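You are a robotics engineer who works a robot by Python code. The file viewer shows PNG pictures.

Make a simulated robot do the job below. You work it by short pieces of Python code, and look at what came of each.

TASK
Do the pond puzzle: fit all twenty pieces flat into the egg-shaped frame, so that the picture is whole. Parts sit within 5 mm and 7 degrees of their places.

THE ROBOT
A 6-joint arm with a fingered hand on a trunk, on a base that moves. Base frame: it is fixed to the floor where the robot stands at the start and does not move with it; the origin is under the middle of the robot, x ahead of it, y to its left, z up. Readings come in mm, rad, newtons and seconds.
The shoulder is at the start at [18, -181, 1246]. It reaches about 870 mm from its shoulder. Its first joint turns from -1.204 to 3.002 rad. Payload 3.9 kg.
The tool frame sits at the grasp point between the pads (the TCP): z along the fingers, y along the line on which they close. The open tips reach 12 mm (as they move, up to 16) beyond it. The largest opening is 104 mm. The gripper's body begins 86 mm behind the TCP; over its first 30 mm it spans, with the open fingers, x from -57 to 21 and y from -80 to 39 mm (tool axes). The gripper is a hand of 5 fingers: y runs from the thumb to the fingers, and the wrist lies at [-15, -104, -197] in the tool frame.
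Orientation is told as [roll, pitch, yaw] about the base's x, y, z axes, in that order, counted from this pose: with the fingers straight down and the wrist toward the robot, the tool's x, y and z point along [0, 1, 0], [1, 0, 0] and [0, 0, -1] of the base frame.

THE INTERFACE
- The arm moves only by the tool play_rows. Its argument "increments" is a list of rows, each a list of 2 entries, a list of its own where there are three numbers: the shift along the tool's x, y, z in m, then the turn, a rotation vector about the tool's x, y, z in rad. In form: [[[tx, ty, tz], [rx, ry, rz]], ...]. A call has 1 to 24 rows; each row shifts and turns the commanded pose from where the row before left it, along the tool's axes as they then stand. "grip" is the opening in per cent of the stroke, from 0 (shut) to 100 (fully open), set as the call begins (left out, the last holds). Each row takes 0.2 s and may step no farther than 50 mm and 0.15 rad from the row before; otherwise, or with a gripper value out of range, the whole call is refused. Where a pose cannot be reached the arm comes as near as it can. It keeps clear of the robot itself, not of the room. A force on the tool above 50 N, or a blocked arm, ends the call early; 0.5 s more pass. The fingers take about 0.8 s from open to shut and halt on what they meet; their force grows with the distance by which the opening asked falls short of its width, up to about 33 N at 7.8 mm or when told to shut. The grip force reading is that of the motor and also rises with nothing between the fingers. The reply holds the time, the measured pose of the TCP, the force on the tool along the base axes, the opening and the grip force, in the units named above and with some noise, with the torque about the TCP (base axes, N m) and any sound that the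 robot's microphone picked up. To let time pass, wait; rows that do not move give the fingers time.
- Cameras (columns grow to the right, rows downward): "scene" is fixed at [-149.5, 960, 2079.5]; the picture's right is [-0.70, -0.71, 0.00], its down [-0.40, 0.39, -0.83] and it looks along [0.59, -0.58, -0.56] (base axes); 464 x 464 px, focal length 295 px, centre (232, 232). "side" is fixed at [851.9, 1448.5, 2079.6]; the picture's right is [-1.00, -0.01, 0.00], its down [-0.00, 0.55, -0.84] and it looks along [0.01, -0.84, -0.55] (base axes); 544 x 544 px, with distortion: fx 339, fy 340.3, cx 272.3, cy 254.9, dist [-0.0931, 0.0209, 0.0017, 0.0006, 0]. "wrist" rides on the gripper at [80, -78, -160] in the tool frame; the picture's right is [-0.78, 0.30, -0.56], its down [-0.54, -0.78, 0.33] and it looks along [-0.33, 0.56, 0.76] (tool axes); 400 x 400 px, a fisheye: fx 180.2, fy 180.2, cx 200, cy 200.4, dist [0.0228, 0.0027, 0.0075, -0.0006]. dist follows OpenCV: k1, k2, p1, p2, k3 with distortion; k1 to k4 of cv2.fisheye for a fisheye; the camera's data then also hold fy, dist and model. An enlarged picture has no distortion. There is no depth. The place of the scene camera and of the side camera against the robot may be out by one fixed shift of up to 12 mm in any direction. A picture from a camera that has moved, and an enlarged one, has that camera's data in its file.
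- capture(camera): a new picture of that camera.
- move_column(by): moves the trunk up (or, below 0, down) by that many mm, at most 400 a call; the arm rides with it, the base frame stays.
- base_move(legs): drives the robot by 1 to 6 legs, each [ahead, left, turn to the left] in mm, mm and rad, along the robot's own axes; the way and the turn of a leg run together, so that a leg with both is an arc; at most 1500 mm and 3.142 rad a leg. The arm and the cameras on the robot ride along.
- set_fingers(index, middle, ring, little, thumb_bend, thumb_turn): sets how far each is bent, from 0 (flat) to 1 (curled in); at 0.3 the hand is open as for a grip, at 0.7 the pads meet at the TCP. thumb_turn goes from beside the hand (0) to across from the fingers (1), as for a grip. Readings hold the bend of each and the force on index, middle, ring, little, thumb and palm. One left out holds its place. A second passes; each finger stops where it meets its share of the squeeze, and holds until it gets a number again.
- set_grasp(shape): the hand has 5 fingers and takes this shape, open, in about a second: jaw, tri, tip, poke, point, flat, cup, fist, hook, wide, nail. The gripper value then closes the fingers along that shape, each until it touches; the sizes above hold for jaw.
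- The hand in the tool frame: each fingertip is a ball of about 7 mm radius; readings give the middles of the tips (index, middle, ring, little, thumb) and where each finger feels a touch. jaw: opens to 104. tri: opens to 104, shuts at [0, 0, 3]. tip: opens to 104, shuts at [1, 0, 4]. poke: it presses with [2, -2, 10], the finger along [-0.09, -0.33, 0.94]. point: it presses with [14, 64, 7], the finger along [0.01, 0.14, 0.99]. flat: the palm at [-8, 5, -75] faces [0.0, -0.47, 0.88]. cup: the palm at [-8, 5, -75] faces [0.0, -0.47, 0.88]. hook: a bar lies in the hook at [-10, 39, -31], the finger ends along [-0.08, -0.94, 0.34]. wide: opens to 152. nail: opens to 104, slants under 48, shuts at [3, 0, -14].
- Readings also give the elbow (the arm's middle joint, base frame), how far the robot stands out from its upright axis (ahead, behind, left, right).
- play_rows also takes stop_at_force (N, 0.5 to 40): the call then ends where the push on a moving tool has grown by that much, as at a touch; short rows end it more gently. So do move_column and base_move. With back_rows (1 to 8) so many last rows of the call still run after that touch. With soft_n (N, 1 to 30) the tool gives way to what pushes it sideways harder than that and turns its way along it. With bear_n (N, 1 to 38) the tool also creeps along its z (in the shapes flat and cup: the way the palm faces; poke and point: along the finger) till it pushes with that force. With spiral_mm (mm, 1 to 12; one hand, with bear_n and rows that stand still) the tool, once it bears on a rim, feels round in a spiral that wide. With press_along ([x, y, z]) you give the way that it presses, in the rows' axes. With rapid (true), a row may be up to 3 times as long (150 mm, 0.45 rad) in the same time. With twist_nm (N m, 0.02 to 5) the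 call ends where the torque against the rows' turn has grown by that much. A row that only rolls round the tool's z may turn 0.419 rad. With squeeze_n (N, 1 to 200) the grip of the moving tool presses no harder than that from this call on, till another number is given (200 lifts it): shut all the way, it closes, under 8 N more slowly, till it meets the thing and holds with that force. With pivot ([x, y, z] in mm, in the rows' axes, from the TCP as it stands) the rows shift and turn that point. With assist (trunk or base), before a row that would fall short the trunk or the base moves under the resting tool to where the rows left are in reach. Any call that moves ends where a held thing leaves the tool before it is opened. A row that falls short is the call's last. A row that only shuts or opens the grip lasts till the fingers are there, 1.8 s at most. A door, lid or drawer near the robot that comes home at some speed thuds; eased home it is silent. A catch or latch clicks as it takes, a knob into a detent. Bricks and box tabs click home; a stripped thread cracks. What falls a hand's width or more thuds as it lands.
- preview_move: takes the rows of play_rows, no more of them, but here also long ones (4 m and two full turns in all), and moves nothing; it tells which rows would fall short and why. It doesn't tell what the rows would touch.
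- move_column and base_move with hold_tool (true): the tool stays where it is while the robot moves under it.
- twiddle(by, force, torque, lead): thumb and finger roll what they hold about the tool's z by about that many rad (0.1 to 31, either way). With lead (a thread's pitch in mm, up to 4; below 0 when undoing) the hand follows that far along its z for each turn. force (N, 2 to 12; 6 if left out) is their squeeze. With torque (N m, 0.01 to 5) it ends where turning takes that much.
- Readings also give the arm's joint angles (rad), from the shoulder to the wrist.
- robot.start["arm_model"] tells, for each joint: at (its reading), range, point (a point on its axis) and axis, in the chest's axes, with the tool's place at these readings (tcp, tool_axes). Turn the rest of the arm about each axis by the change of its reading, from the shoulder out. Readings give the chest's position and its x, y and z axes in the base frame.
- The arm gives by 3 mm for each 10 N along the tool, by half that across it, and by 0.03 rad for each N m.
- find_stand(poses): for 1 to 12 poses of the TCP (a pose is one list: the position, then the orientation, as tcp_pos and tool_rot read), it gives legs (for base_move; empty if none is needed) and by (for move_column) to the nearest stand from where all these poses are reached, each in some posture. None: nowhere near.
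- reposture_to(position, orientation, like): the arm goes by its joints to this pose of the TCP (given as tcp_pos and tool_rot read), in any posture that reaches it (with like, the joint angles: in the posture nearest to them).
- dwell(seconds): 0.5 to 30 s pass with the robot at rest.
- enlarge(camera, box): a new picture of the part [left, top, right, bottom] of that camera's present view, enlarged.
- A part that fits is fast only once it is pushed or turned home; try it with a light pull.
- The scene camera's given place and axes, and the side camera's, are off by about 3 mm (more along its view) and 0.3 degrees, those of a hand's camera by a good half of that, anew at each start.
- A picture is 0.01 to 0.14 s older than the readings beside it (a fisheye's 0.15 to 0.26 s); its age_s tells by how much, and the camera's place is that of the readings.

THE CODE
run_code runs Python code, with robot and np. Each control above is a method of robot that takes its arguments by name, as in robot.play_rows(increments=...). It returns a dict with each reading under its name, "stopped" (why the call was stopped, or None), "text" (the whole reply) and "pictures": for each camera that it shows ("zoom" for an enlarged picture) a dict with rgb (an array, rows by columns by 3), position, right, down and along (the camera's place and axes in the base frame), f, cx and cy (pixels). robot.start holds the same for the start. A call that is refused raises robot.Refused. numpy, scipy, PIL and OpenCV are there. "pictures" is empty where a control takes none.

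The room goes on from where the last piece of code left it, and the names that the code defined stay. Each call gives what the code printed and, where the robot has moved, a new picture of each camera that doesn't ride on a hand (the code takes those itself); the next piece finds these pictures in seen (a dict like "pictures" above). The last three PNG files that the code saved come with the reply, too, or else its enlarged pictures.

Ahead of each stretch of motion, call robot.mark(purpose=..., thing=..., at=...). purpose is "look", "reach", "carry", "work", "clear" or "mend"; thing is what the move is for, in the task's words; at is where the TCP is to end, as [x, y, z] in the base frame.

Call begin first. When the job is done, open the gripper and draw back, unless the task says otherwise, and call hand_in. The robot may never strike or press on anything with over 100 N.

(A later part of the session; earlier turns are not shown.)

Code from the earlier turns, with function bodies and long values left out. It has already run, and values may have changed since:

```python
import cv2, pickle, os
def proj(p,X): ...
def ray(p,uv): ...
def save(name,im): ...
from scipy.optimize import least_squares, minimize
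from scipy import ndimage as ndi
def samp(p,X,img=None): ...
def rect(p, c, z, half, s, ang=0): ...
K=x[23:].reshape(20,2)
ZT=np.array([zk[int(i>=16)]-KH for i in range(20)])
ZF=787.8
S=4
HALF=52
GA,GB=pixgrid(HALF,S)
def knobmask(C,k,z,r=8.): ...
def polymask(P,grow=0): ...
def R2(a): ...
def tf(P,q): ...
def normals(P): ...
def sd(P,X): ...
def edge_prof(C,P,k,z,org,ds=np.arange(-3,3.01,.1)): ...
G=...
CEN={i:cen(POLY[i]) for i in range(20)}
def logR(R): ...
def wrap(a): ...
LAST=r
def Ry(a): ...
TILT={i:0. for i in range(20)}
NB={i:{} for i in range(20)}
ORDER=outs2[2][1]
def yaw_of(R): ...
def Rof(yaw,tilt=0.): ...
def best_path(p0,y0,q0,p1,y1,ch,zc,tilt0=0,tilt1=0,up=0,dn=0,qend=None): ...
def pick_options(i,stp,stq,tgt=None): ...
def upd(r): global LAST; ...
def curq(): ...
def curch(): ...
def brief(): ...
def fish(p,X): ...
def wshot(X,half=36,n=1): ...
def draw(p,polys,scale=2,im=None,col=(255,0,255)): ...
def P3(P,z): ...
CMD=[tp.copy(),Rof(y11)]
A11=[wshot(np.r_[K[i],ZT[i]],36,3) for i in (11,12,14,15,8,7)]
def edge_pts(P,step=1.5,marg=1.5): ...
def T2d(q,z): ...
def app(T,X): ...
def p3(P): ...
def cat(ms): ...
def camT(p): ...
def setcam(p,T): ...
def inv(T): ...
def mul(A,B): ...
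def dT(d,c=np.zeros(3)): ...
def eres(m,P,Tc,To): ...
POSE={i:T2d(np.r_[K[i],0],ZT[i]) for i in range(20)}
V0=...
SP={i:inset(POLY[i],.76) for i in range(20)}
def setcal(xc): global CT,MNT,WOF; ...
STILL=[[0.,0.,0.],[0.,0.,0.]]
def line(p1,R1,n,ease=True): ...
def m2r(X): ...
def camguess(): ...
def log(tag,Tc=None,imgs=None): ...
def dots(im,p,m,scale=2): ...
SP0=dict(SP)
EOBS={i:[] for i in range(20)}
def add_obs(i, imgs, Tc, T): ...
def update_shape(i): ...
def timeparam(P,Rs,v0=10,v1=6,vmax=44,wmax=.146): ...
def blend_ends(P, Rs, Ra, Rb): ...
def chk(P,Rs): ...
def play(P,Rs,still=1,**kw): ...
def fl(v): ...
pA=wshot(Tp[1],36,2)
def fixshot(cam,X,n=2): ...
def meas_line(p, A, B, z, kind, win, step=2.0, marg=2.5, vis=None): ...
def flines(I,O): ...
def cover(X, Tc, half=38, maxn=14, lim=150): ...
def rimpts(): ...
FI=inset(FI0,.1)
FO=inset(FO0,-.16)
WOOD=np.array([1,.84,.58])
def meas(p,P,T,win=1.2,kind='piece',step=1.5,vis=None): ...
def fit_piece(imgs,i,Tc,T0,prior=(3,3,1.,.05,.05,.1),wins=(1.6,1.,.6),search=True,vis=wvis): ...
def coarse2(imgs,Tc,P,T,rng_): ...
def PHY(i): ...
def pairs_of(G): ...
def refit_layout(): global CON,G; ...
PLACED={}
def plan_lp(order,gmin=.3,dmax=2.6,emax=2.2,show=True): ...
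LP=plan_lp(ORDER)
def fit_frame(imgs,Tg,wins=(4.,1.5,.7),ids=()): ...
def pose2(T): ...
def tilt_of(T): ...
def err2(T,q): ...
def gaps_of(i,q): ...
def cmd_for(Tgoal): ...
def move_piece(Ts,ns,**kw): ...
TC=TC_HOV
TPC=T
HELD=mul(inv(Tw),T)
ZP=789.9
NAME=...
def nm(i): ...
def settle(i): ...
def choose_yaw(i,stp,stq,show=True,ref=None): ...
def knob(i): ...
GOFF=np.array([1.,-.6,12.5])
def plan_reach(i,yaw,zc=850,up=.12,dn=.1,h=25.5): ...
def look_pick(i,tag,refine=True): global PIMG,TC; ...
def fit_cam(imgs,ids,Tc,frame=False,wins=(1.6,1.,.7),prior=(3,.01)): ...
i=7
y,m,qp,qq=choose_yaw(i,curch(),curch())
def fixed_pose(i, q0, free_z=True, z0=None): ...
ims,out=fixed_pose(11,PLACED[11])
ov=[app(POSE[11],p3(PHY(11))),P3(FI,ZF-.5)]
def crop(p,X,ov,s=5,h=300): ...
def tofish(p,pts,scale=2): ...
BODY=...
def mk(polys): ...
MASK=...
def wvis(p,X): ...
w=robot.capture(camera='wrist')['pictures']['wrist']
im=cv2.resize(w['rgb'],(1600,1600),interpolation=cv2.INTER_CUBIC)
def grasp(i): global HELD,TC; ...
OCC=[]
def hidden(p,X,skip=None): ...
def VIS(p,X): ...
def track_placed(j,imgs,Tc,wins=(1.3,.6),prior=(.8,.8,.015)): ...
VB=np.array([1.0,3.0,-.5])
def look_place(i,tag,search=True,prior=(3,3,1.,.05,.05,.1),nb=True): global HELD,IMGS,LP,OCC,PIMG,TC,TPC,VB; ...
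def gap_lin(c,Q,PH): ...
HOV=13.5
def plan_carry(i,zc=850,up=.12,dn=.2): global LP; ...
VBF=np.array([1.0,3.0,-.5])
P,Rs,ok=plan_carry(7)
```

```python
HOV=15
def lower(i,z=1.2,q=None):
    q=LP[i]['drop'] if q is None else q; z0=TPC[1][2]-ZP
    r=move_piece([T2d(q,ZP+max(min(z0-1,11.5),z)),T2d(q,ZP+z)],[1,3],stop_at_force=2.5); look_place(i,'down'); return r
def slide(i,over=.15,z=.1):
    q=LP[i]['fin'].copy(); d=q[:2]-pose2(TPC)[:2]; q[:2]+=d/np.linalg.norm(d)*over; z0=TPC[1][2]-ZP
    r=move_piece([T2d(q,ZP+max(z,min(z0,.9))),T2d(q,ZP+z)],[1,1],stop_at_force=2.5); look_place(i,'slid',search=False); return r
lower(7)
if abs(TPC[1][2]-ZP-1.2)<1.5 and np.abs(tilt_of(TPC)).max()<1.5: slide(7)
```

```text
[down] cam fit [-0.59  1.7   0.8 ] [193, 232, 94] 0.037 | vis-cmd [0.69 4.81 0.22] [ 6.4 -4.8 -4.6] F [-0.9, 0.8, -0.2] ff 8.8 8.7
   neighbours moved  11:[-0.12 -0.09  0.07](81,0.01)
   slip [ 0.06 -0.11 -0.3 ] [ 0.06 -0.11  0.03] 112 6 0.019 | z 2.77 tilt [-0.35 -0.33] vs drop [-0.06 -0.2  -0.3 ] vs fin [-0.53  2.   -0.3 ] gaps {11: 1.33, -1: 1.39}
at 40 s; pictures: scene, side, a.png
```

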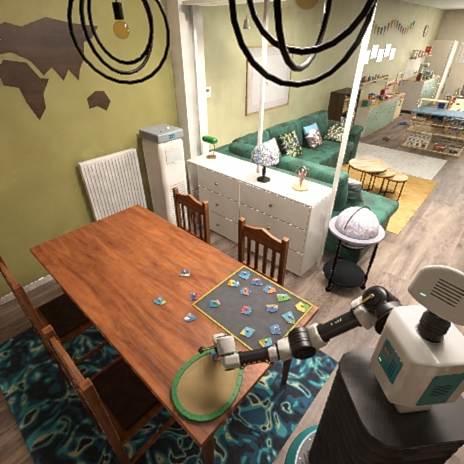

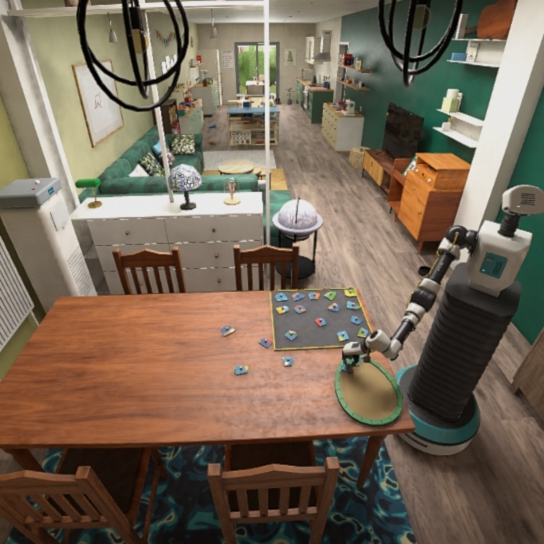

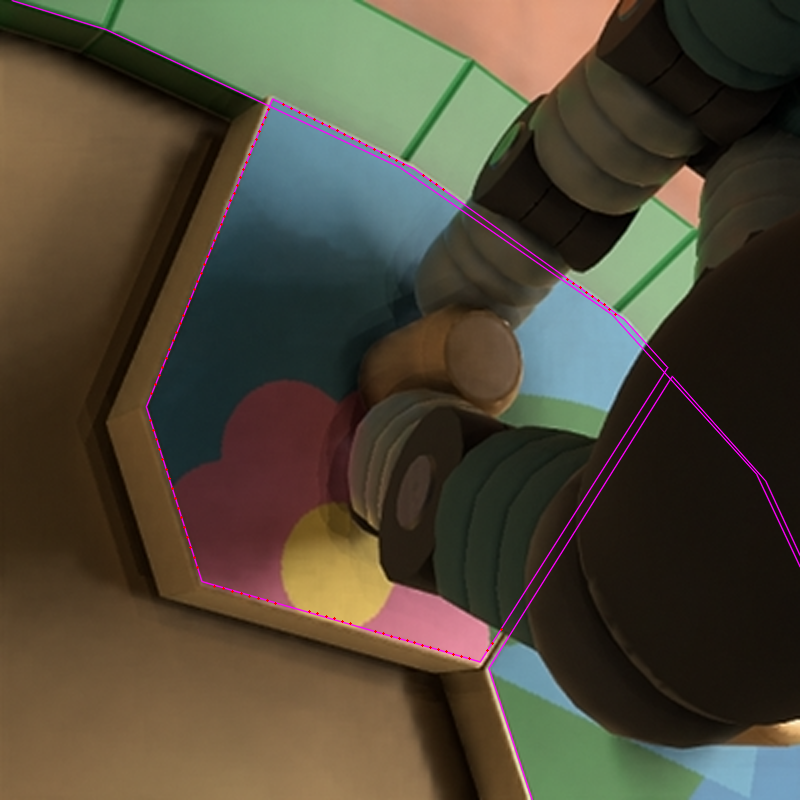

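```python
def release(i):
    global TC,TPC,PIMG,OCC
    robot.mark(purpose='clear',thing=nm(i),at=fl(CMD[0]))
    upd(robot.play_rows(increments=[STILL],grip=27)); look_place(i,'open',search=True,prior=(3,3,3,.03,.03,.1)); settle(i)
slide(7)
if TPC[1][2]-ZP<1.2 and np.abs(err2(TPC,LP[7]['fin'])).max()<.8: release(7)
```

```text
STOPPED: stopped in row 3: the force on the tool changed by as much as was asked; the commanded pose now lies on the row's line, as far along as the tool got
[slid] cam fit [ 0.12  2.25 -0.01] [237, 285, 116] 0.048 | vis-cmd [ 1.27  4.16 -0.82] [ 5.  -3.5 -1.5] F [-1.2, 0.5, 0.3] ff 8.8 9.4
   neighbours moved  11:[ 0.04  0.05 -0.05](81,0.02)
   slip [0.17 0.31 0.3 ] [ 0.58  1.08 -0.61] 110 6 0.018 | z 0.52 tilt [ 1.09 -0.53] vs drop [ 0.3  -1.99 -0.41] vs fin [-0.16  0.21 -0.41] gaps {11: 0.33, -1: 0.34}
[open] cam fit [ 0.08  2.22 -0.02] [237, 279, 117] 0.049 | vis-cmd [ 1.23  4.17 -1.21] [ 5.3 -2.8 -2.2] F [0.9, 0.4, -0.8] ff 0.0 0.0
   neighbours moved  11:[0.01 0.01 0.02](72,0.02)
   slip [-0.59  0.7   1.61] [-0.58 -0.44 -0.22] 92 5 0.016 | z 1.74 tilt [0.68 0.03] vs drop [-0.36 -1.28 -0.67] vs fin [-0.81  0.92 -0.67] gaps {11: 0.2, -1: 1.09}
placed 7 vs nominal [-0.95 -0.29 -0.76] {11: 0.24, -1: 0.88}
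at 43 s; pictures: scene, side, a.png
```

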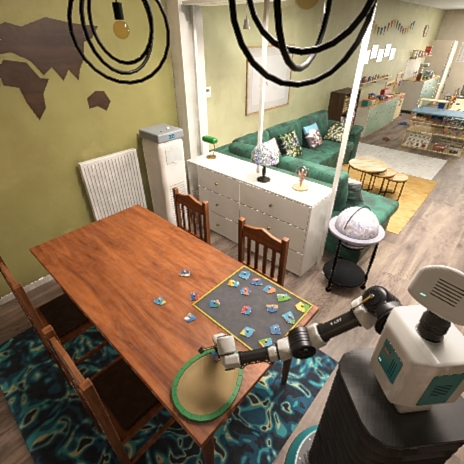

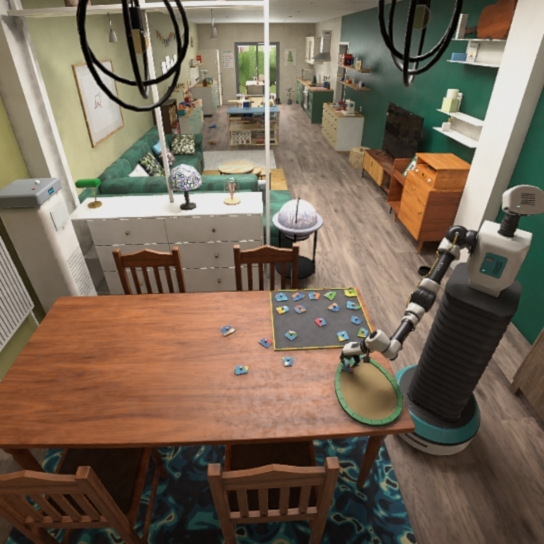

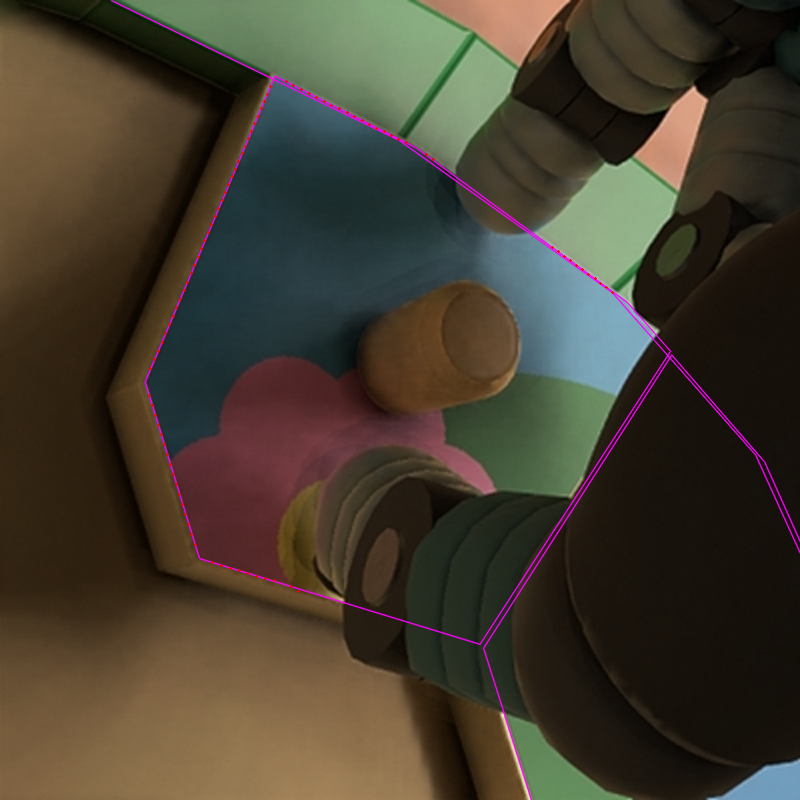

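```python
def do_pick(i,stq=None,yaw=None,**kw):
    if yaw is None: yaw,m,qp,qq=choose_yaw(i,curch(),curch() if stq is None else stq)
    P,Rs,ok=plan_reach(i,yaw,**kw)
    if not ok: return False
    robot.mark(purpose='reach',thing=nm(i),at=fl(P[-1]-[0,0,25])); r=play(P,Rs)
    if r['stopped']: return False
    look_pick(i,f'hover {i}'); os.replace('a.png','c.png')
    k=app(inv(mul(TC,inv(CT))),knob(i))
    if np.abs(k[:2]).max()>7 and TILT[i]==0: return False
    return grasp(i)
def do_carry(i,**kw):
    P,Rs,ok=plan_carry(i,**kw)
    if not ok: return False
    robot.mark(purpose='carry',thing=nm(i),at=fl(P[-1]-[0,0,HOV])); r=play(P,Rs); brief()
    if r['stopped']: return False
    look_place(i,'hover',search='rot',nb='all'); return True
VBF=np.array([1.0,3.5,-.8])
if do_pick(12):
    ims=[fixshot(c,POSE[7][1],3) for c in ('side','scene')]; ov=[app(POSE[j],p3(PHY(j))) for j in PLACED]+[P3(FI,ZF-.5)]
    save('b.png',np.hstack([crop(p,POSE[7][1],ov,6,350) for p in ims]))
    do_carry(12)
```

```text
yaws [(110, 0.27), (115, 0.34), (120, 0.41), (125, 0.39), (130, 0.35)]
reach 12 yaw 120 margin [0.5  0.19 0.25 1.45] turn 149 0 0 rows 21 q [-0.34  1.22  0.    1.42  1.99 -1.12 -1.65] every row is in reach
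[hover 12] ids [12, 10] cam fit [-1.66  0.27  0.89] res [0.02, 0.11] vis-cmd [ 0.11  2.56 -1.36] knob in tool [ 0.89 -1.17 37.28] shape change 0.8
t 51.2 tcp [412.8, 109.3, 800.1] rot [0.003, -0.005, 2.097] F [-0.5, -0.5, 0.0] open 6.7 gf 10.0 ff [8.8, 0.0, 0.2, 0.0, 8.9, 0.0] base [-152.9, 205.2, 0.906] q [-0.264, 1.114, 0.0, 1.361, 1.871, -1.182, -1.653]
tips [2.5, 6.9, 3.4] [0.2, -14.0, 1.4] touch [[2.2, 2.7, 3.3], None, None, None, [1.2, -9.4, 1.5]]
   in hand: moved [-0.82 -2.88  1.  ] [-0.85 -0.72  1.74] 119 0.009 knob in tool [ 3.1  -2.74 11.5 ]
clearances {12: 1.71, 15: 2.0, 4: 2.0, 3: 2.0, 9: 1.6, 0: 1.77, 1: 1.67, 17: 2.0, 16: 2.0, 14: 1.49, 5: 2.0, 2: 1.0, 6: 1.2, 8: 0.88, 10: 2.0, 18: 1.9, 13: 0.99, 19: 0.8} slack 0.0
carry 12 margin [0.45 0.47 0.74 1.93] turn -1 0 0 rows 13 q [ 0.55  0.41  0.    1.06  0.98 -1.5  -1.36] every row is in reach
t 54.6 tcp [423.2, 406.0, 816.0] rot [0.008, -0.024, 2.073] F [0.0, 0.2, -0.3] open 5.6 gf 9.9 ff [8.9, 0.1, 0.1, 0.0, 9.1, 0.0] base [-152.9, 205.2, 0.906] q [0.555, 0.415, 0.0, 1.051, 1.007, -1.504, -1.37]
[hover] cam fit [-0.2  -1.21  0.23] [241, 329, 156] 0.067 | vis-cmd [ 1.38  2.06 -1.66] [-5.   4.6  2.6] F [0.0, 0.2, -0.3] ff 8.9 9.1
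   neighbours moved  11:[ 0.52 -0.51  0.68](117,0.09) 7:[ 0.31 -0.91  0.23](119,0.03)
   slip [-0.52 -0.54 -0.48] [-1.56 -0.71 -0.63] 121 6 0.008 | z 13.71 tilt [-0.44  1.85] vs drop [-0.78 -1.86 -0.84] vs fin [-0.78  0.34 -0.93] gaps {11: 1.76, -1: -0.18}
at 55 s; pictures: scene, side, c.png, b.png, a.png
```

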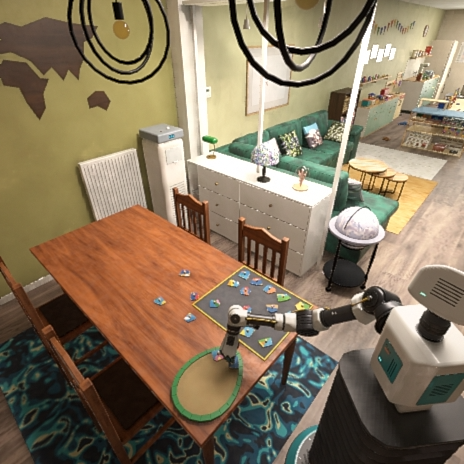

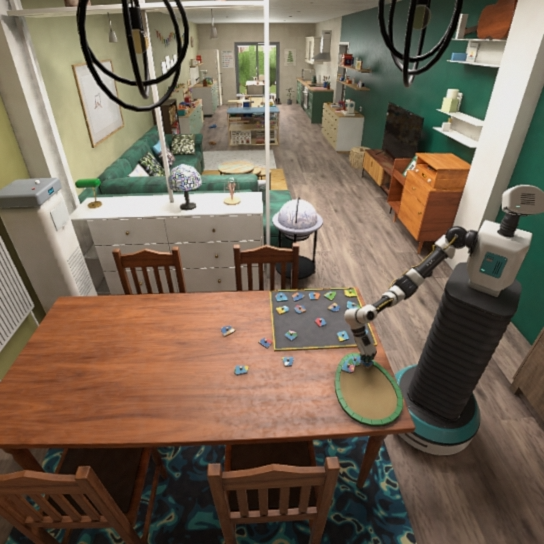

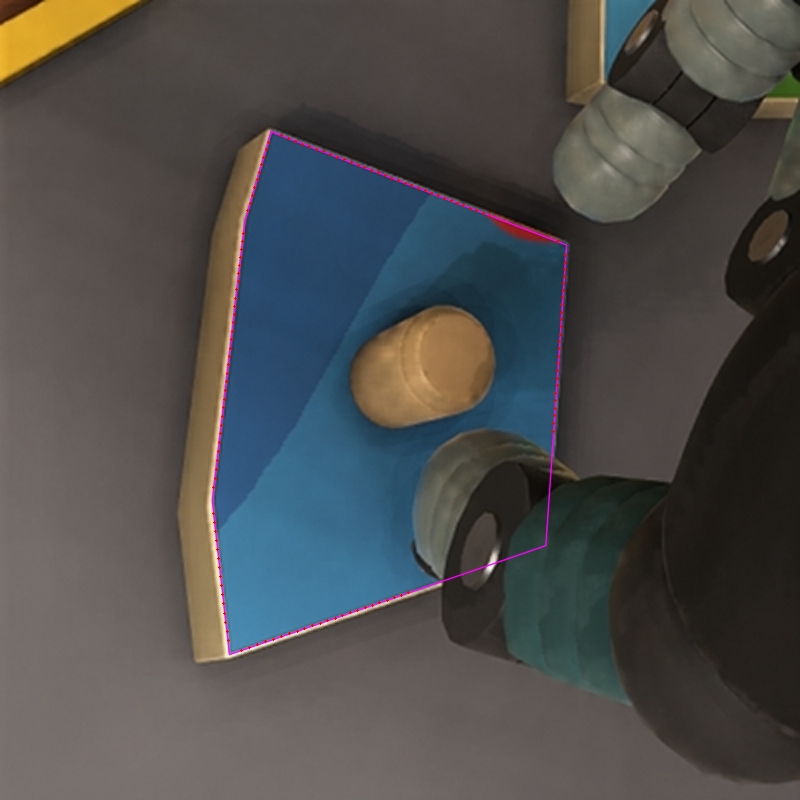

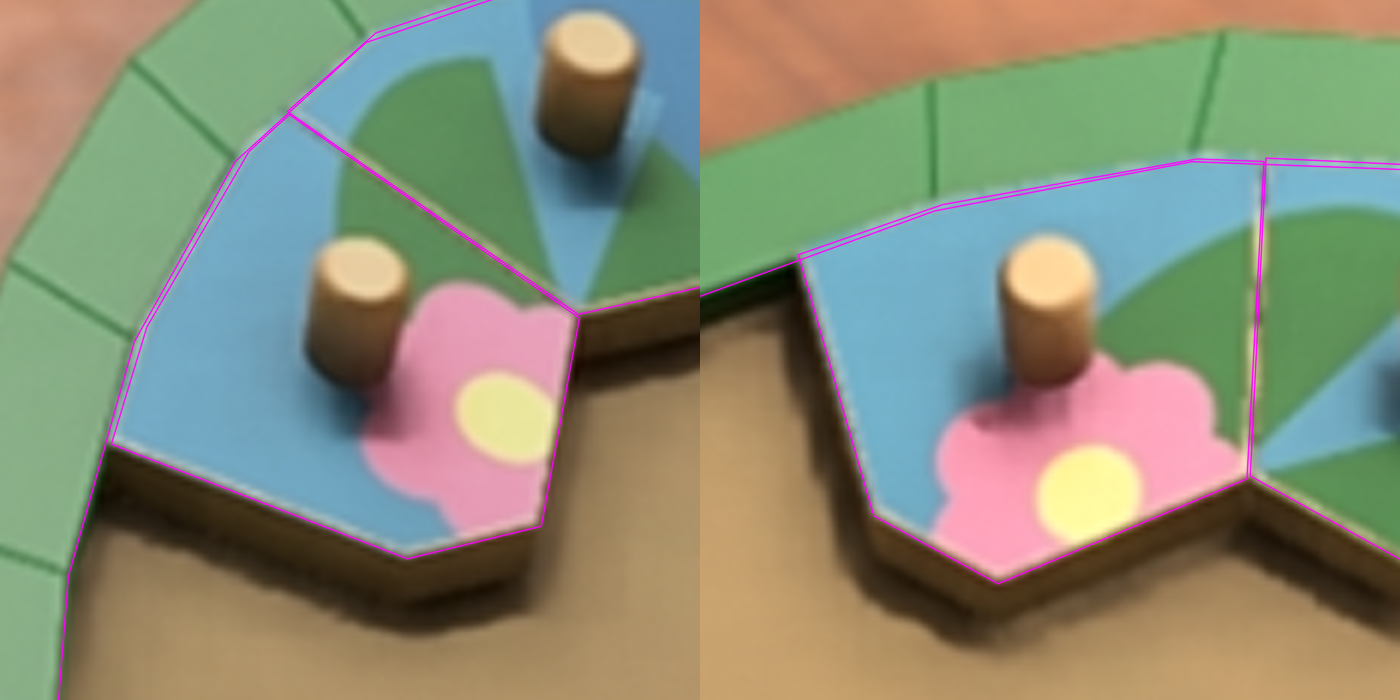

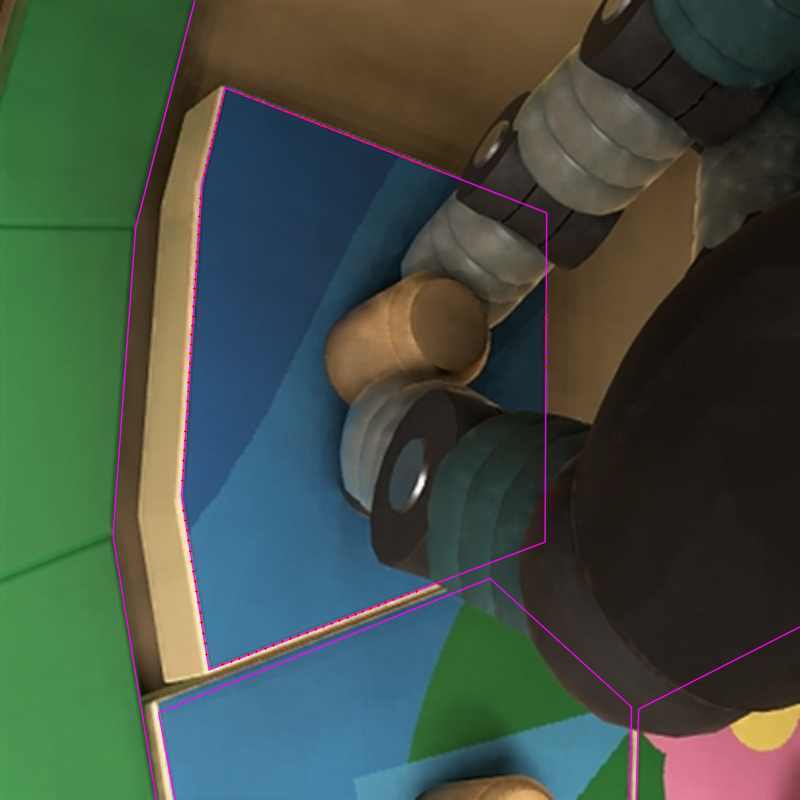

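```python
def reg(a,b,m):
    # shift of b against a (pixels), on band-passed colour
    f=lambda im:cv2.GaussianBlur(im,(0,0),1.5)-cv2.GaussianBlur(im,(0,0),7)
    A,B=f(a),f(b)
    def c(d):
        Bs=cv2.warpAffine(B,np.array([[1,0,d[0]],[0,1,d[1]]]),B.shape[1::-1],flags=cv2.INTER_CUBIC|cv2.WARP_INVERSE_MAP)
        return -(A*Bs)[m].sum()/np.sqrt((A*A)[m].sum()*(Bs*Bs)[m].sum())
    r=minimize(c,[0,0],method='Nelder-Mead',options=dict(initial_simplex=[[0,0],[1,0],[0,1]],xatol=.03)); return r.x,-r.fun
for z in (789.,789.5,790.):
  for j in (11,7):
    q=PLACED[j]; a,b=[rect(p,q[:2],z,HALF,S) for p in ims]
    m=polymask(PHY(j)@R2(q[2]).T,-2.5)&~knobmask(ims[0],q[:2],z,10)&~knobmask(ims[1],q[:2],z,10)
    d,c=reg(a,b,m); print(z,j,'scene-side (x,y) mm',-d[::-1]/S,round(float(c),2))
for z in (787.3,787.8):
    c0=np.array([480,385.]); a,b=[rect(p,c0,z,HALF,S) for p in ims]; X=np.stack([GA+c0[0],GB+c0[1]],-1).reshape(-1,2)
    m=((sd(FI,X)>5)&(sd(FO,X)<-3)).reshape(GA.shape); d,c=reg(a,b,m); print('rim',z,-d[::-1]/S,c)
for j in (11,7):
    p=wshot(POSE[j][1],40,2)
    for z in (789.,789.45,789.9,790.4):
        T0=POSE[j]; POSE[j]=(T0[0],np.r_[T0[1][:2],z]); o=track_placed(j,[p],TC); POSE[j]=T0; print(j,z,err2(o[0],G[j]),o[2],round(o[3],3),gaps_of(j,pose2(o[0])))
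p=setcam(wshot(np.r_[455,372,ZP],36,3),TC); ov=[app(POSE[j],p3(SP[j])) for j in PLACED]+[P3(FI,ZF-.5),P3(FO,ZF-.5)]; save('a.png',draw(p,ov,3))
```

```text
789.0 11 scene-side (x,y) mm [0.84 0.53] 0.96
789.0 7 scene-side (x,y) mm [0.88 0.54] 0.94
789.5 11 scene-side (x,y) mm [0.47 0.33] 0.96
789.5 7 scene-side (x,y) mm [0.5  0.39] 0.94
790.0 11 scene-side (x,y) mm [0.05 0.17] 0.96
790.0 7 scene-side (x,y) mm [0.13 0.22] 0.94
rim 787.3 [0.23 0.39] 0.9765175580978394
rim 787.8 [-0.19  0.21] 0.9767643809318542
11 789.0 [-0.14 -0.   -0.79] 75 0.04 {7: -0.13, -1: 0.27}
11 789.45 [-0.26 -0.14 -0.66] 70 0.031 {7: 0.09, -1: 0.31}
11 789.9 [ 0.04 -0.17 -0.  ] 111 0.08 {7: -0.43, -1: 0.24}
11 790.4 [-0.25 -0.34 -0.11] 111 0.079 {7: -0.03, -1: -0.0}
7 789.0 [ 0.1  -0.53 -0.41] 79 0.026 {11: 0.64, -1: -0.02}
7 789.45 [-0.26 -0.85 -0.44] 79 0.021 {11: 0.14, -1: 0.18}
7 789.9 [-0.64 -1.2  -0.53] 119 0.033 {11: -0.41, -1: 0.35}
7 790.4 [-0.97 -1.47 -0.48] 119 0.026 {11: -0.81, -1: 0.36}
at 55 s; pictures: a.png
```

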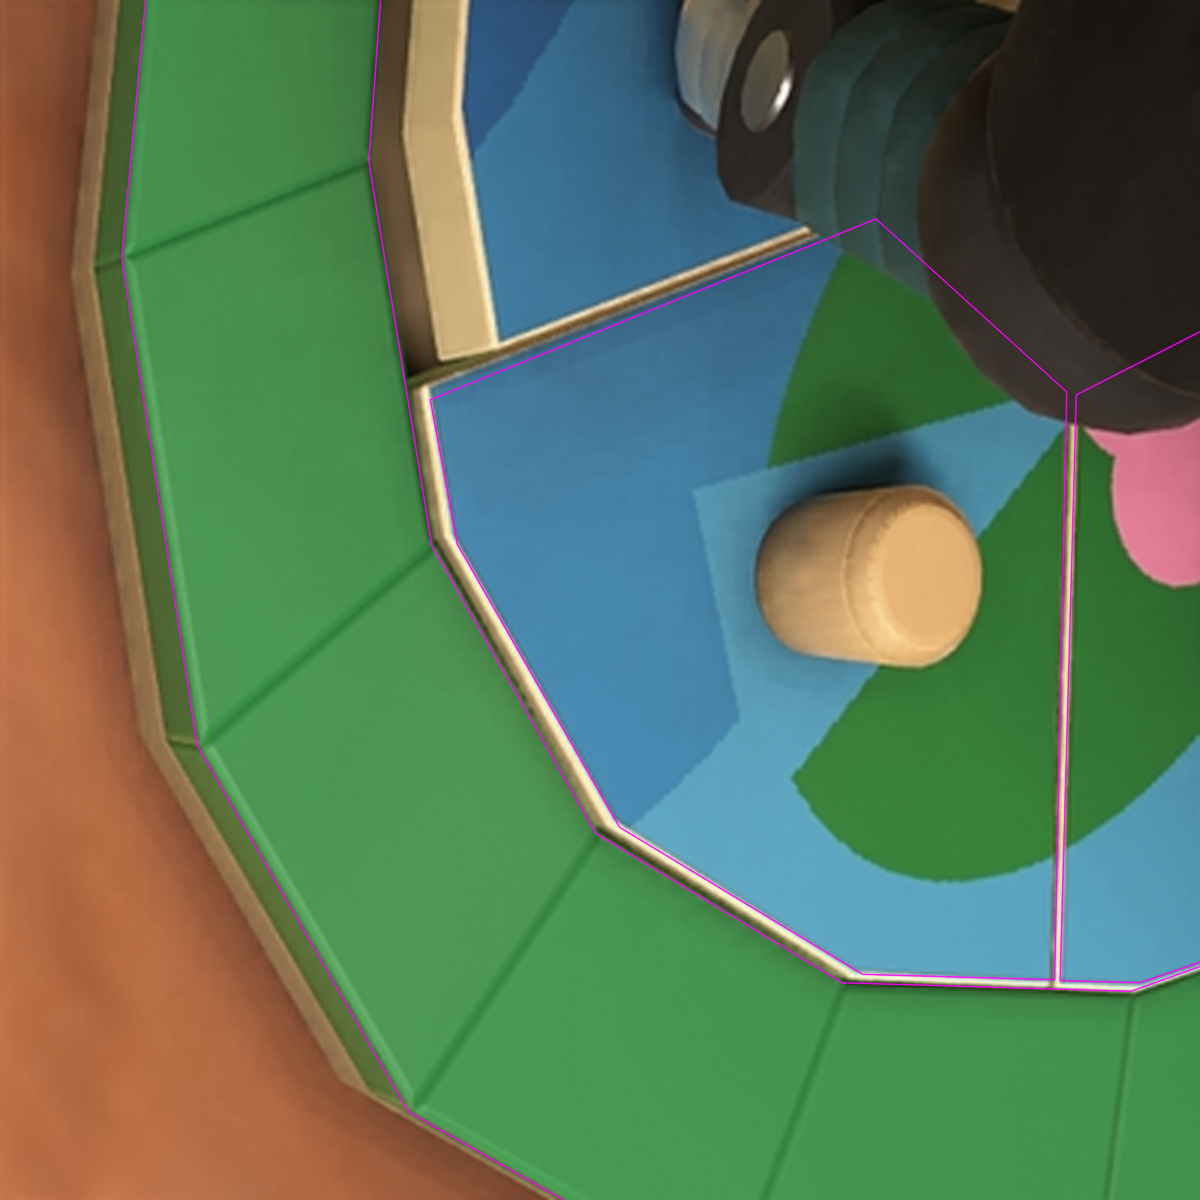

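```python
meas_old=meas
WN=WOOD/np.linalg.norm(WOOD)
def meas(p,P,T,win=1.2,kind='piece',step=1.5,vis=None):
    pts,ks=edge_pts(P,step); N=normals(P)[ks]; Tn=np.c_[-N[:,1],N[:,0]]
    X0=app(T,p3(pts)); uv=proj(p,X0); h,w=p['rgb'].shape[:2]
    ok=(uv>12).all(1)&(uv[:,0]<w-13)&(uv[:,1]<h-13)&((X0-p['position'])@p['along']>30)
    if vis is not None and ok.any(): ok&=vis(p,X0)
    if ok.sum()<3: return None
    pts,ks,N,Tn=pts[ok],ks[ok],N[ok],Tn[ok]; ds=np.arange(-win-1.3,win+1.31,.06)
    X=pts[:,None,None,:]+ds[None,None,:,None]*N[:,None,None,:]+np.array([-.5,0,.5])[None,:,None,None]*Tn[:,None,None,:]
    pr=samp(p,app(T,np.concatenate([X,np.zeros(X.shape[:-1]+(1,))],-1))).mean(1); r_=np.arange(len(pts))
    c0=pr[:,:10].mean(1); u=c0-(c0@WN)[:,None]*WN; nu=np.linalg.norm(u,axis=1)
    f=np.einsum('ijk,ik->ij',pr,u)/np.maximum(nu,1)[:,None]**2; g=-ndi.gaussian_filter1d(f,2,axis=1,order=1)/.06
    gg=g.copy(); gg[:,np.abs(ds)>win]=0
    pk=(gg>=np.roll(gg,1,1))&(gg>np.roll(gg,-1,1))&(gg>.5*gg.max(1,keepdims=True))&(gg>.45); j=np.clip(pk.argmax(1),14,len(ds)-9); gm=g[r_,j]
    den=g[r_,j-1]-2*gm+g[r_,j+1]; d=ds[j]+.06*.5*(g[r_,j-1]-g[r_,j+1])/np.where(den<-1e-6,den,-1e9)
    ins=pr[r_,j-13]
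    good=pk.any(1)&(np.abs(d)<win-.07)&(nu>11)&(nu>.11*np.linalg.norm(c0,axis=1))&(np.abs(ins-c0).max(1)<12+.15*c0.max(1))
    if good.sum()<3: return None
    Y=app(T,p3(pts+d[:,None]*N))[good]; D=(Y-p['position'])@camT(p)[0]; D/=D[:,2:]
    return dict(D=D,k=ks[good],d=d[good],g=gm[good],pts=pts[good])
def per_edge(m): return {int(k):(round(float(np.median(m['d'][m['k']==k])),2),int((m['k']==k).sum()),round(float(np.std(m['d'][m['k']==k])),2)) for k in np.unique(m['k'])}
for p_,i in zip(A11,(11,12,14,15,8,7)):
    p_=setcam(p_,V0[2]['Tc']); T=T2d(np.r_[K[i],0],ZT[i])
    print(i,'old',per_edge(meas_old(p_,SP[i],T,.8,step=1.))); print(i,'new',per_edge(meas(p_,SP[i],T,.8,step=1.)))
for j in (11,7):
    p_=wshot(POSE[j][1],40,2); o=track_placed(j,[p_],TC); print(j,err2(o[0],G[j]),o[2],round(o[3],3),gaps_of(j,pose2(o[0])),per_edge(meas(setcam(p_,TC),SP[j],o[0],.8,step=1.,vis=lambda p,X:wvis(p,X)&~hidden(p,X,j))))
```

```text
11 old {0: (0.11, 22, 0.02), 1: (0.15, 22, 0.02), 2: (0.16, 16, 0.01), 3: (-0.09, 41, 0.04), 4: (-0.09, 22, 0.03), 5: (0.04, 40, 0.03), 6: (0.08, 8, 0.06)}
11 new {0: (0.59, 22, 0.04), 1: (0.57, 22, 0.13), 2: (0.6, 16, 0.02), 3: (-0.34, 41, 0.12), 4: (-0.39, 23, 0.06), 5: (-0.22, 40, 0.03), 6: (0.49, 8, 0.05)}
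12 old {0: (-0.09, 34, 0.1), 1: (-0.01, 10, 0.02), 2: (-0.01, 31, 0.01), 3: (0.02, 15, 0.01), 4: (0.11, 42, 0.01), 5: (0.06, 38, 0.03)}
12 new {0: (0.35, 34, 0.23), 1: (-0.3, 10, 0.03), 2: (-0.31, 31, 0.21), 3: (-0.2, 15, 0.03), 4: (-0.16, 42, 0.02), 5: (-0.08, 38, 0.3)}
14 old {0: (0.05, 40, 0.03), 1: (-0.71, 2, 0.0), 2: (-0.12, 43, 0.02), 3: (-0.06, 50, 0.05), 4: (0.14, 27, 0.04)}
14 new {0: (-0.14, 40, 0.27), 2: (-0.41, 43, 0.03), 3: (0.17, 50, 0.16), 4: (0.41, 34, 0.15)}
15 old {0: (0.1, 9, 0.24), 1: (0.07, 35, 0.01), 2: (-0.09, 15, 0.05), 3: (-0.14, 40, 0.06), 4: (-0.18, 6, 0.03), 5: (-0.02, 36, 0.04)}
15 new {0: (0.67, 25, 0.26), 1: (-0.16, 35, 0.02), 2: (-0.12, 15, 0.06), 3: (-0.15, 40, 0.05), 4: (-0.16, 6, 0.03), 5: (0.17, 37, 0.16)}
8 old {0: (-0.18, 24, 0.04), 1: (-0.21, 34, 0.06), 2: (-0.02, 16, 0.03), 5: (-0.01, 24, 0.04)}
8 new {0: (0.23, 24, 0.29), 1: (0.34, 28, 0.39), 2: (0.47, 15, 0.03), 5: (0.41, 25, 0.05)}
7 old {0: (-0.21, 16, 0.01), 1: (-0.14, 18, 0.05), 2: (0.13, 41, 0.04), 3: (0.19, 6, 0.04), 4: (0.11, 23, 0.04), 5: (0.04, 11, 0.05), 6: (-0.13, 36, 0.02)}
7 new {0: (0.47, 16, 0.06), 1: (0.59, 32, 0.03), 2: (0.6, 41, 0.16), 4: (0.71, 2, 0.01), 5: (0.73, 1, 0.0), 6: (0.37, 36, 0.02)}
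11 [-0.52 -0.04 -0.74] 110 0.036 {7: 0.18, -1: 0.41} {0: (-0.0, 22, 0.05), 1: (0.01, 22, 0.01), 2: (0.0, 16, 0.03), 3: (-0.01, 41, 0.08), 5: (0.16, 1, 0.0), 6: (-0.06, 8, 0.04)}
7 [-0.67 -0.87 -0.39] 122 0.08 {11: -0.14, -1: 0.55} {2: (-0.14, 40, 0.11), 3: (0.0, 6, 0.05), 4: (-0.01, 32, 0.27), 5: (-0.04, 17, 0.31), 6: (-0.08, 32, 0.04)}
at 55 s; pictures: 538_zoom.png, 540_zoom.png, 541_zoom.png
```

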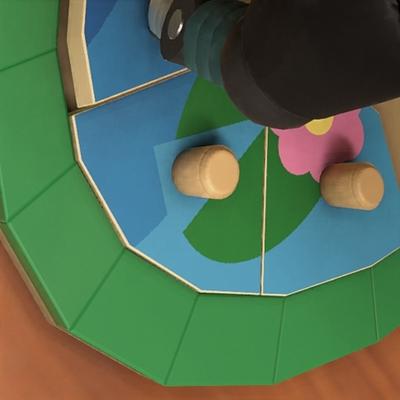

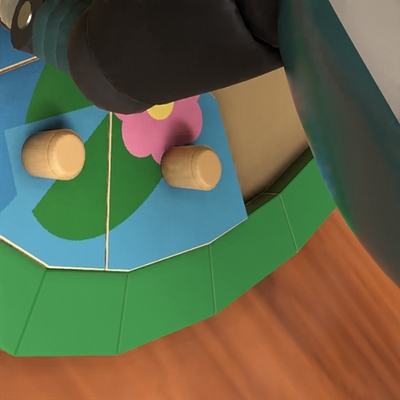

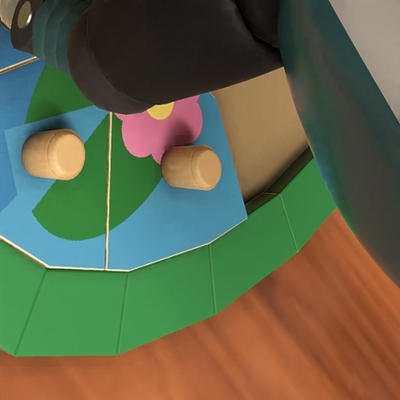

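```python
def meas(p,P,T,win=1.2,kind='piece',step=1.5,vis=None):
    pts,ks=edge_pts(P,step); N=normals(P)[ks]; Tn=np.c_[-N[:,1],N[:,0]]
    X0=app(T,p3(pts)); uv=proj(p,X0); h,w=p['rgb'].shape[:2]
    ok=(uv>12).all(1)&(uv[:,0]<w-13)&(uv[:,1]<h-13)&((X0-p['position'])@p['along']>30)
    if vis is not None and ok.any(): ok&=vis(p,X0)
    if ok.sum()<3: return None
    pts,ks,N,Tn=pts[ok],ks[ok],N[ok],Tn[ok]; ds=np.arange(-win-1.3,win+1.31,.06)
    X=pts[:,None,None,:]+ds[None,None,:,None]*N[:,None,None,:]+np.array([-.6,-.3,0,.3,.6])[None,:,None,None]*Tn[:,None,None,:]
    pr=samp(p,app(T,np.concatenate([X,np.zeros(X.shape[:-1]+(1,))],-1))).mean(1); r_=np.arange(len(pts))
    c0=pr[:,:10].mean(1); chn=(c0/WOOD).argmin(1)
    g1=ndi.gaussian_filter1d(pr[r_,:,chn],2,axis=1,order=1)/.06; g2=-ndi.gaussian_filter1d(pr@np.array([.3,.55,.15]),2,axis=1,order=1)/.06
    inw=np.abs(ds)<=win; top=np.maximum(g1,g2)[:,np.abs(ds)<win+.3].max(1,keepdims=True); thr=np.maximum(10+.12*c0.max(1,keepdims=True),0)
    p1=(g1>=np.roll(g1,1,1))&(g1>np.roll(g1,-1,1))&(g1>np.maximum(thr,.22*top))&inw
    p2=(g2>=np.roll(g2,1,1))&(g2>np.roll(g2,-1,1))&(g2>np.maximum(thr,.3*top))&inw
    pk=p1|p2; j=np.clip(pk.argmax(1),14,len(ds)-9); g=np.where(p1[r_,j][:,None],g1,g2); gm=g[r_,j]
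    den=g[r_,j-1]-2*gm+g[r_,j+1]; d=ds[j]+.06*.5*(g[r_,j-1]-g[r_,j+1])/np.where(den<-1e-6,den,-1e9)
    ins=pr[r_,j-13]; e=ins/WOOD
    good=pk.any(1)&(np.abs(d)<win-.05)&(ins.max(1)>22)&(np.abs(ins-c0).max(1)<12+.15*c0.max(1))&(e.min(1)<.8*e.max(1))
    if good.sum()<3: return None
    Y=app(T,p3(pts+d[:,None]*N))[good]; D=(Y-p['position'])@camT(p)[0]; D/=D[:,2:]
    return dict(D=D,k=ks[good],d=d[good],g=gm[good],pts=pts[good],rise=p1[r_,j][good])
for p_,i in zip(A11,(11,12,14,15,8,7)):
    p_=setcam(p_,V0[2]['Tc']); T=T2d(np.r_[K[i],0],ZT[i]); print(i,'new',per_edge(meas(p_,SP[i],T,.8,step=1.)))
ZP=790.0
for j in (11,7):
    POSE[j]=T2d(PLACED[j],ZP); p_=wshot(POSE[j][1],40,2); o=track_placed(j,[p_],TC); POSE[j]=o[0]; o=track_placed(j,[p_],TC); POSE[j]=o[0]; q=pose2(o[0]); q[2]=G[j][2]+wrap(q[2]-G[j][2]); PLACED[j]=q
    print(j,err2(o[0],G[j]),o[2],round(o[3],3),gaps_of(j,pose2(o[0])),per_edge(meas(setcam(p_,TC),SP[j],o[0],.8,step=1.,vis=lambda p,X:wvis(p,X)&~hidden(p,X,j))))
LN=flines(FI,FO)
for nme,(A,B,z,kd) in zip(('inner','outer','seam'),LN): print(nme,per_edge(cat([meas_line(setcam(p,TC),A,B,z,kd,.9,vis=VIS) for p in IMGS])))
look_place(12,'hover',search=False)
```

```text
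11 new {0: (0.12, 22, 0.02), 1: (0.14, 22, 0.02), 2: (0.16, 16, 0.01), 3: (-0.09, 41, 0.04), 4: (-0.09, 22, 0.03), 5: (0.04, 40, 0.03), 6: (0.08, 8, 0.06)}
12 new {0: (-0.09, 34, 0.1), 1: (-0.02, 10, 0.02), 2: (-0.02, 31, 0.01), 3: (0.02, 15, 0.01), 4: (0.11, 42, 0.01), 5: (0.06, 38, 0.03)}
14 new {0: (0.05, 41, 0.14), 1: (-0.71, 2, 0.01), 2: (-0.12, 43, 0.02), 3: (-0.07, 50, 0.06), 4: (0.14, 30, 0.19)}
15 new {0: (0.67, 30, 0.33), 1: (0.07, 35, 0.01), 2: (-0.09, 15, 0.05), 3: (-0.14, 40, 0.06), 4: (-0.18, 6, 0.03), 5: (-0.02, 37, 0.04)}
8 new {0: (-0.18, 24, 0.04), 1: (-0.19, 34, 0.06), 2: (-0.02, 16, 0.03), 5: (-0.02, 25, 0.05)}
7 new {0: (-0.2, 16, 0.32), 1: (-0.12, 32, 0.4), 2: (0.14, 41, 0.04), 3: (0.21, 6, 0.03), 4: (0.11, 24, 0.12), 5: (0.06, 10, 0.03), 6: (-0.13, 36, 0.02)}
11 [-0.01 -0.2  -0.02] 111 0.086 {7: -0.36, -1: 0.2} {0: (0.06, 22, 0.03), 1: (-0.03, 22, 0.09), 2: (-0.03, 16, 0.08), 3: (0.1, 39, 0.21), 5: (0.59, 28, 0.09), 6: (0.14, 8, 0.07)}
7 [-0.7  -1.24 -0.49] 126 0.03 {11: -0.4, -1: 0.35} {2: (0.03, 39, 0.08), 3: (0.03, 6, 0.04), 4: (0.01, 32, 0.01), 5: (-0.02, 17, 0.01), 6: (0.03, 32, 0.22)}
inner {7: (-0.2, 34, 0.12), 8: (0.11, 27, 0.09), 9: (0.25, 18, 0.04), 10: (0.2, 19, 0.03), 11: (0.14, 23, 0.05), 12: (0.03, 24, 0.04), 13: (-0.05, 18, 0.03), 14: (0.02, 15, 0.11), 15: (0.22, 13, 0.11), 16: (-0.08, 11, 0.06), 17: (-0.04, 22, 0.05), 20: (0.05, 7, 0.02), 21: (0.07, 10, 0.02)}
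outer {6: (0.04, 11, 0.08), 7: (0.01, 38, 0.08), 8: (-0.04, 27, 0.07), 9: (-0.06, 21, 0.05), 10: (-0.02, 22, 0.04), 11: (0.03, 23, 0.01), 12: (0.0, 28, 0.07), 13: (-0.04, 21, 0.03), 14: (-0.04, 18, 0.02), 15: (-0.05, 15, 0.03), 16: (-0.11, 13, 0.02), 17: (-0.05, 19, 0.05), 18: (-0.05, 21, 0.02), 19: (0.02, 18, 0.01), 20: (0.05, 21, 0.02), 21: (0.05, 14, 0.04)}
seam {5: (-0.15, 2, 0.07), 6: (0.04, 9, 0.17), 7: (0.01, 14, 0.16), 8: (0.01, 20, 0.11), 9: (0.17, 10, 0.03), 10: (0.44, 8, 0.06), 11: (0.55, 1, 0.0), 12: (-0.66, 11, 0.03), 13: (-0.41, 8, 0.01), 14: (-0.3, 8, 0.01), 15: (-0.17, 8, 0.01), 16: (-0.12, 9, 0.01), 17: (-0.03, 9, 0.01), 18: (0.12, 18, 0.02), 19: (0.24, 8, 0.02), 20: (0.4, 8, 0.04), 21: (0.52, 8, 0.04)}
[hover] cam fit [-0.22 -1.19  0.22] [219, 330, 152] 0.073 | vis-cmd [ 1.36  2.08 -1.66] [-5.   4.3  2.6] F [0.0, 0.2, -0.3] ff 8.9 9.1
   neighbours moved  11:[0.01 0.02 0.02](111,0.09)
   slip [ 0.04 -0.12  0.25] [-0.01 -0.05 -0.02] 121 6 0.009 | z 13.86 tilt [-0.5   1.86] vs drop [-0.75 -1.95 -0.84] vs fin [-0.75  0.25 -0.98] gaps {11: 1.69, -1: -0.27}
at 55 s; pictures: a.png
```

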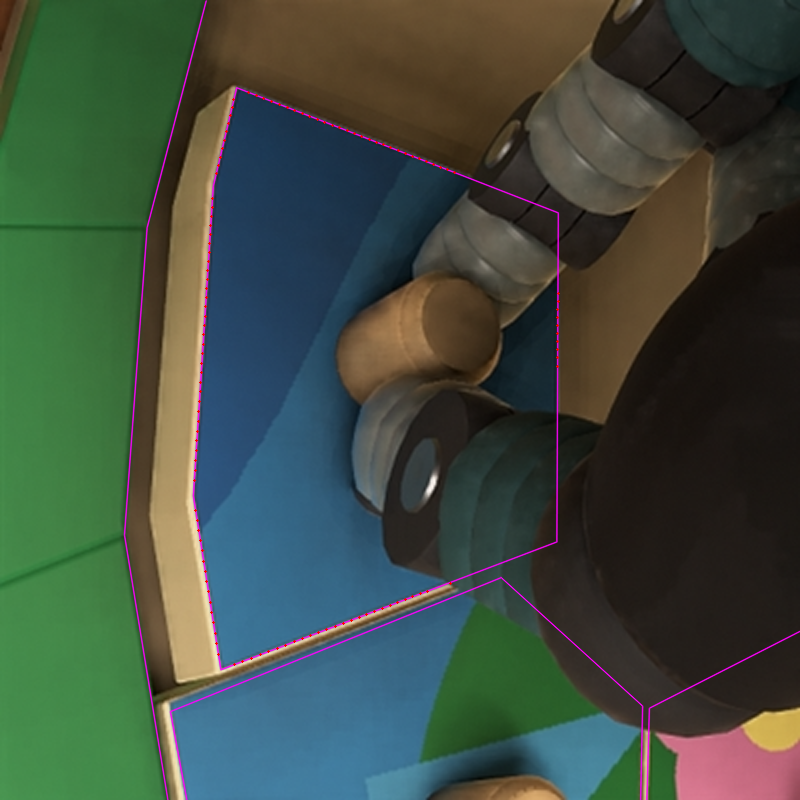

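```python
p_=setcam(wshot(POSE[11][1],36,3),TC)
T=T2d(G[11]+[-.4,0,np.radians(-.7)],ZP); Pw=app(T,p3(SP[11]))[:,:2]
for k in (3,5,1):
    t,ds,pr=edge_prof(p_,Pw,k,ZP,np.zeros(2),np.arange(-1.5,2.6,.15))
    for sl in (slice(3,10),slice(-14,-8)):
        m=np.median(pr[sl],0); print(k,'R',m[:,0].astype(int)); print('  G',m[:,1].astype(int)); print('  B',m[:,2].astype(int))
print(ds)
a=rect(p_,T[1][:2],ZP,42,14); a=np.clip(a,0,255).astype(np.uint8)
for P,c in ((Pw,(255,0,255)),(FI,(0,255,255))):
    uv=np.c_[(42-(P[:,1]-T[1][1]))*14-.5,(42-(P[:,0]-T[1][0]))*14-.5]; cv2.polylines(a,[np.round(uv*16).astype(np.int32)],True,c,1,cv2.LINE_AA,4)
save('a.png',a)
```

```text
3 R [ 87  87  87  87  87  87  91  98 102  92  94 115 140 184 215 214 188 153 118 100  92  90  88  87  86  85  85  86]
  G [158 158 158 158 157 156 158 158 151 128 116 120 136 175 205 211 198 178 158 152 153 154 156 156 155 155 155 155]
  B [177 179 180 182 181 181 182 180 167 135 104  98 112 143 167 182 181 171 161 164 172 178 182 182 182 182 182 182]
3 R [ 47  47  47  48  48  50  54  60  68  79  94 115 150 191 211 205 185 139  94  65  50  48  49  48  46  45  45  45]
  G [109 109 109 107 106 104 101  99  96  95  97 107 135 171 192 192 181 148 116  99  94  99 105 107 106 106 106 106]
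  B [ 48  48  48  48  47  46  46  46  47  49  53  65  93 127 146 143 130  95  61  43  37  40  46  47  46  46  46  46]
5 R [ 49  49  49  49  49  49  49  49  49  52  63  90 108 106 103 117 158 180 170 126  81  57  53  52  52  51  51  52]
  G [ 90  90  90  90  90  89  88  87  83  79  83  96 103  96  82  90 133 158 160 129  99  83  83  83  82  82  76  75]
  B [117 117 117 116 116 115 114 112 105  97  93  95  90  75  53  66  97 126 136 116  94  78  79  78  78  78  77  70]
5 R [ 59  59  59  59  59  58  58  57  55  58  73  97 110 111 114 128 161 200 210 167 108  71  63  62  60  59  59  59]
  G [106 105 105 105 104 103 102  99  93  90  93 103 102  91  89 100 134 178 200 172 130 109 111 115 115 115 115 115]
  B [136 136 135 135 134 133 132 128 120 112 106 103  88  66  55  61  92 140 171 158 133 127 138 147 149 149 149 149]
1 R [ 91  92  92  92  92  92  93  94  95  98 107 151 202 233 231 199 145 106  74  65  71  68  62  61  62  62  63  64]
  G [161 162 162 161 162 162 162 162 161 158 155 181 214 231 223 185 133  99  83  94 115 123 125 127 130 131 134 135]
  B [188 188 188 188 189 189 189 189 187 179 167 176 193 196 181 141  91  60  41  48  64  67  66  67  68  69  71  71]
1 R [ 91  92  92  92  92  92  92  93  95  98 105 148 199 233 231 191 138  96  70  64  69  65  62  62  62  63  63  64]
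  G [161 162 162 162 161 161 162 162 162 159 155 180 212 231 223 181 131  97  87  97 120 124 126 129 131 133 134 136]
  B [189 189 189 189 189 188 189 189 187 180 167 176 190 195 180 137  88  57  44  50  66  67  67  68  69  70  71  72]
[-1.5  -1.35 -1.2  -1.05 -0.9  -0.75 -0.6  -0.45 -0.3  -0.15 -0.    0.15  0.3   0.45  0.6   0.75  0.9   1.05  1.2   1.35  1.5   1.65  1.8   1.95  2.1   2.25
  2.4   2.55]
at 55 s; pictures: a.png
```

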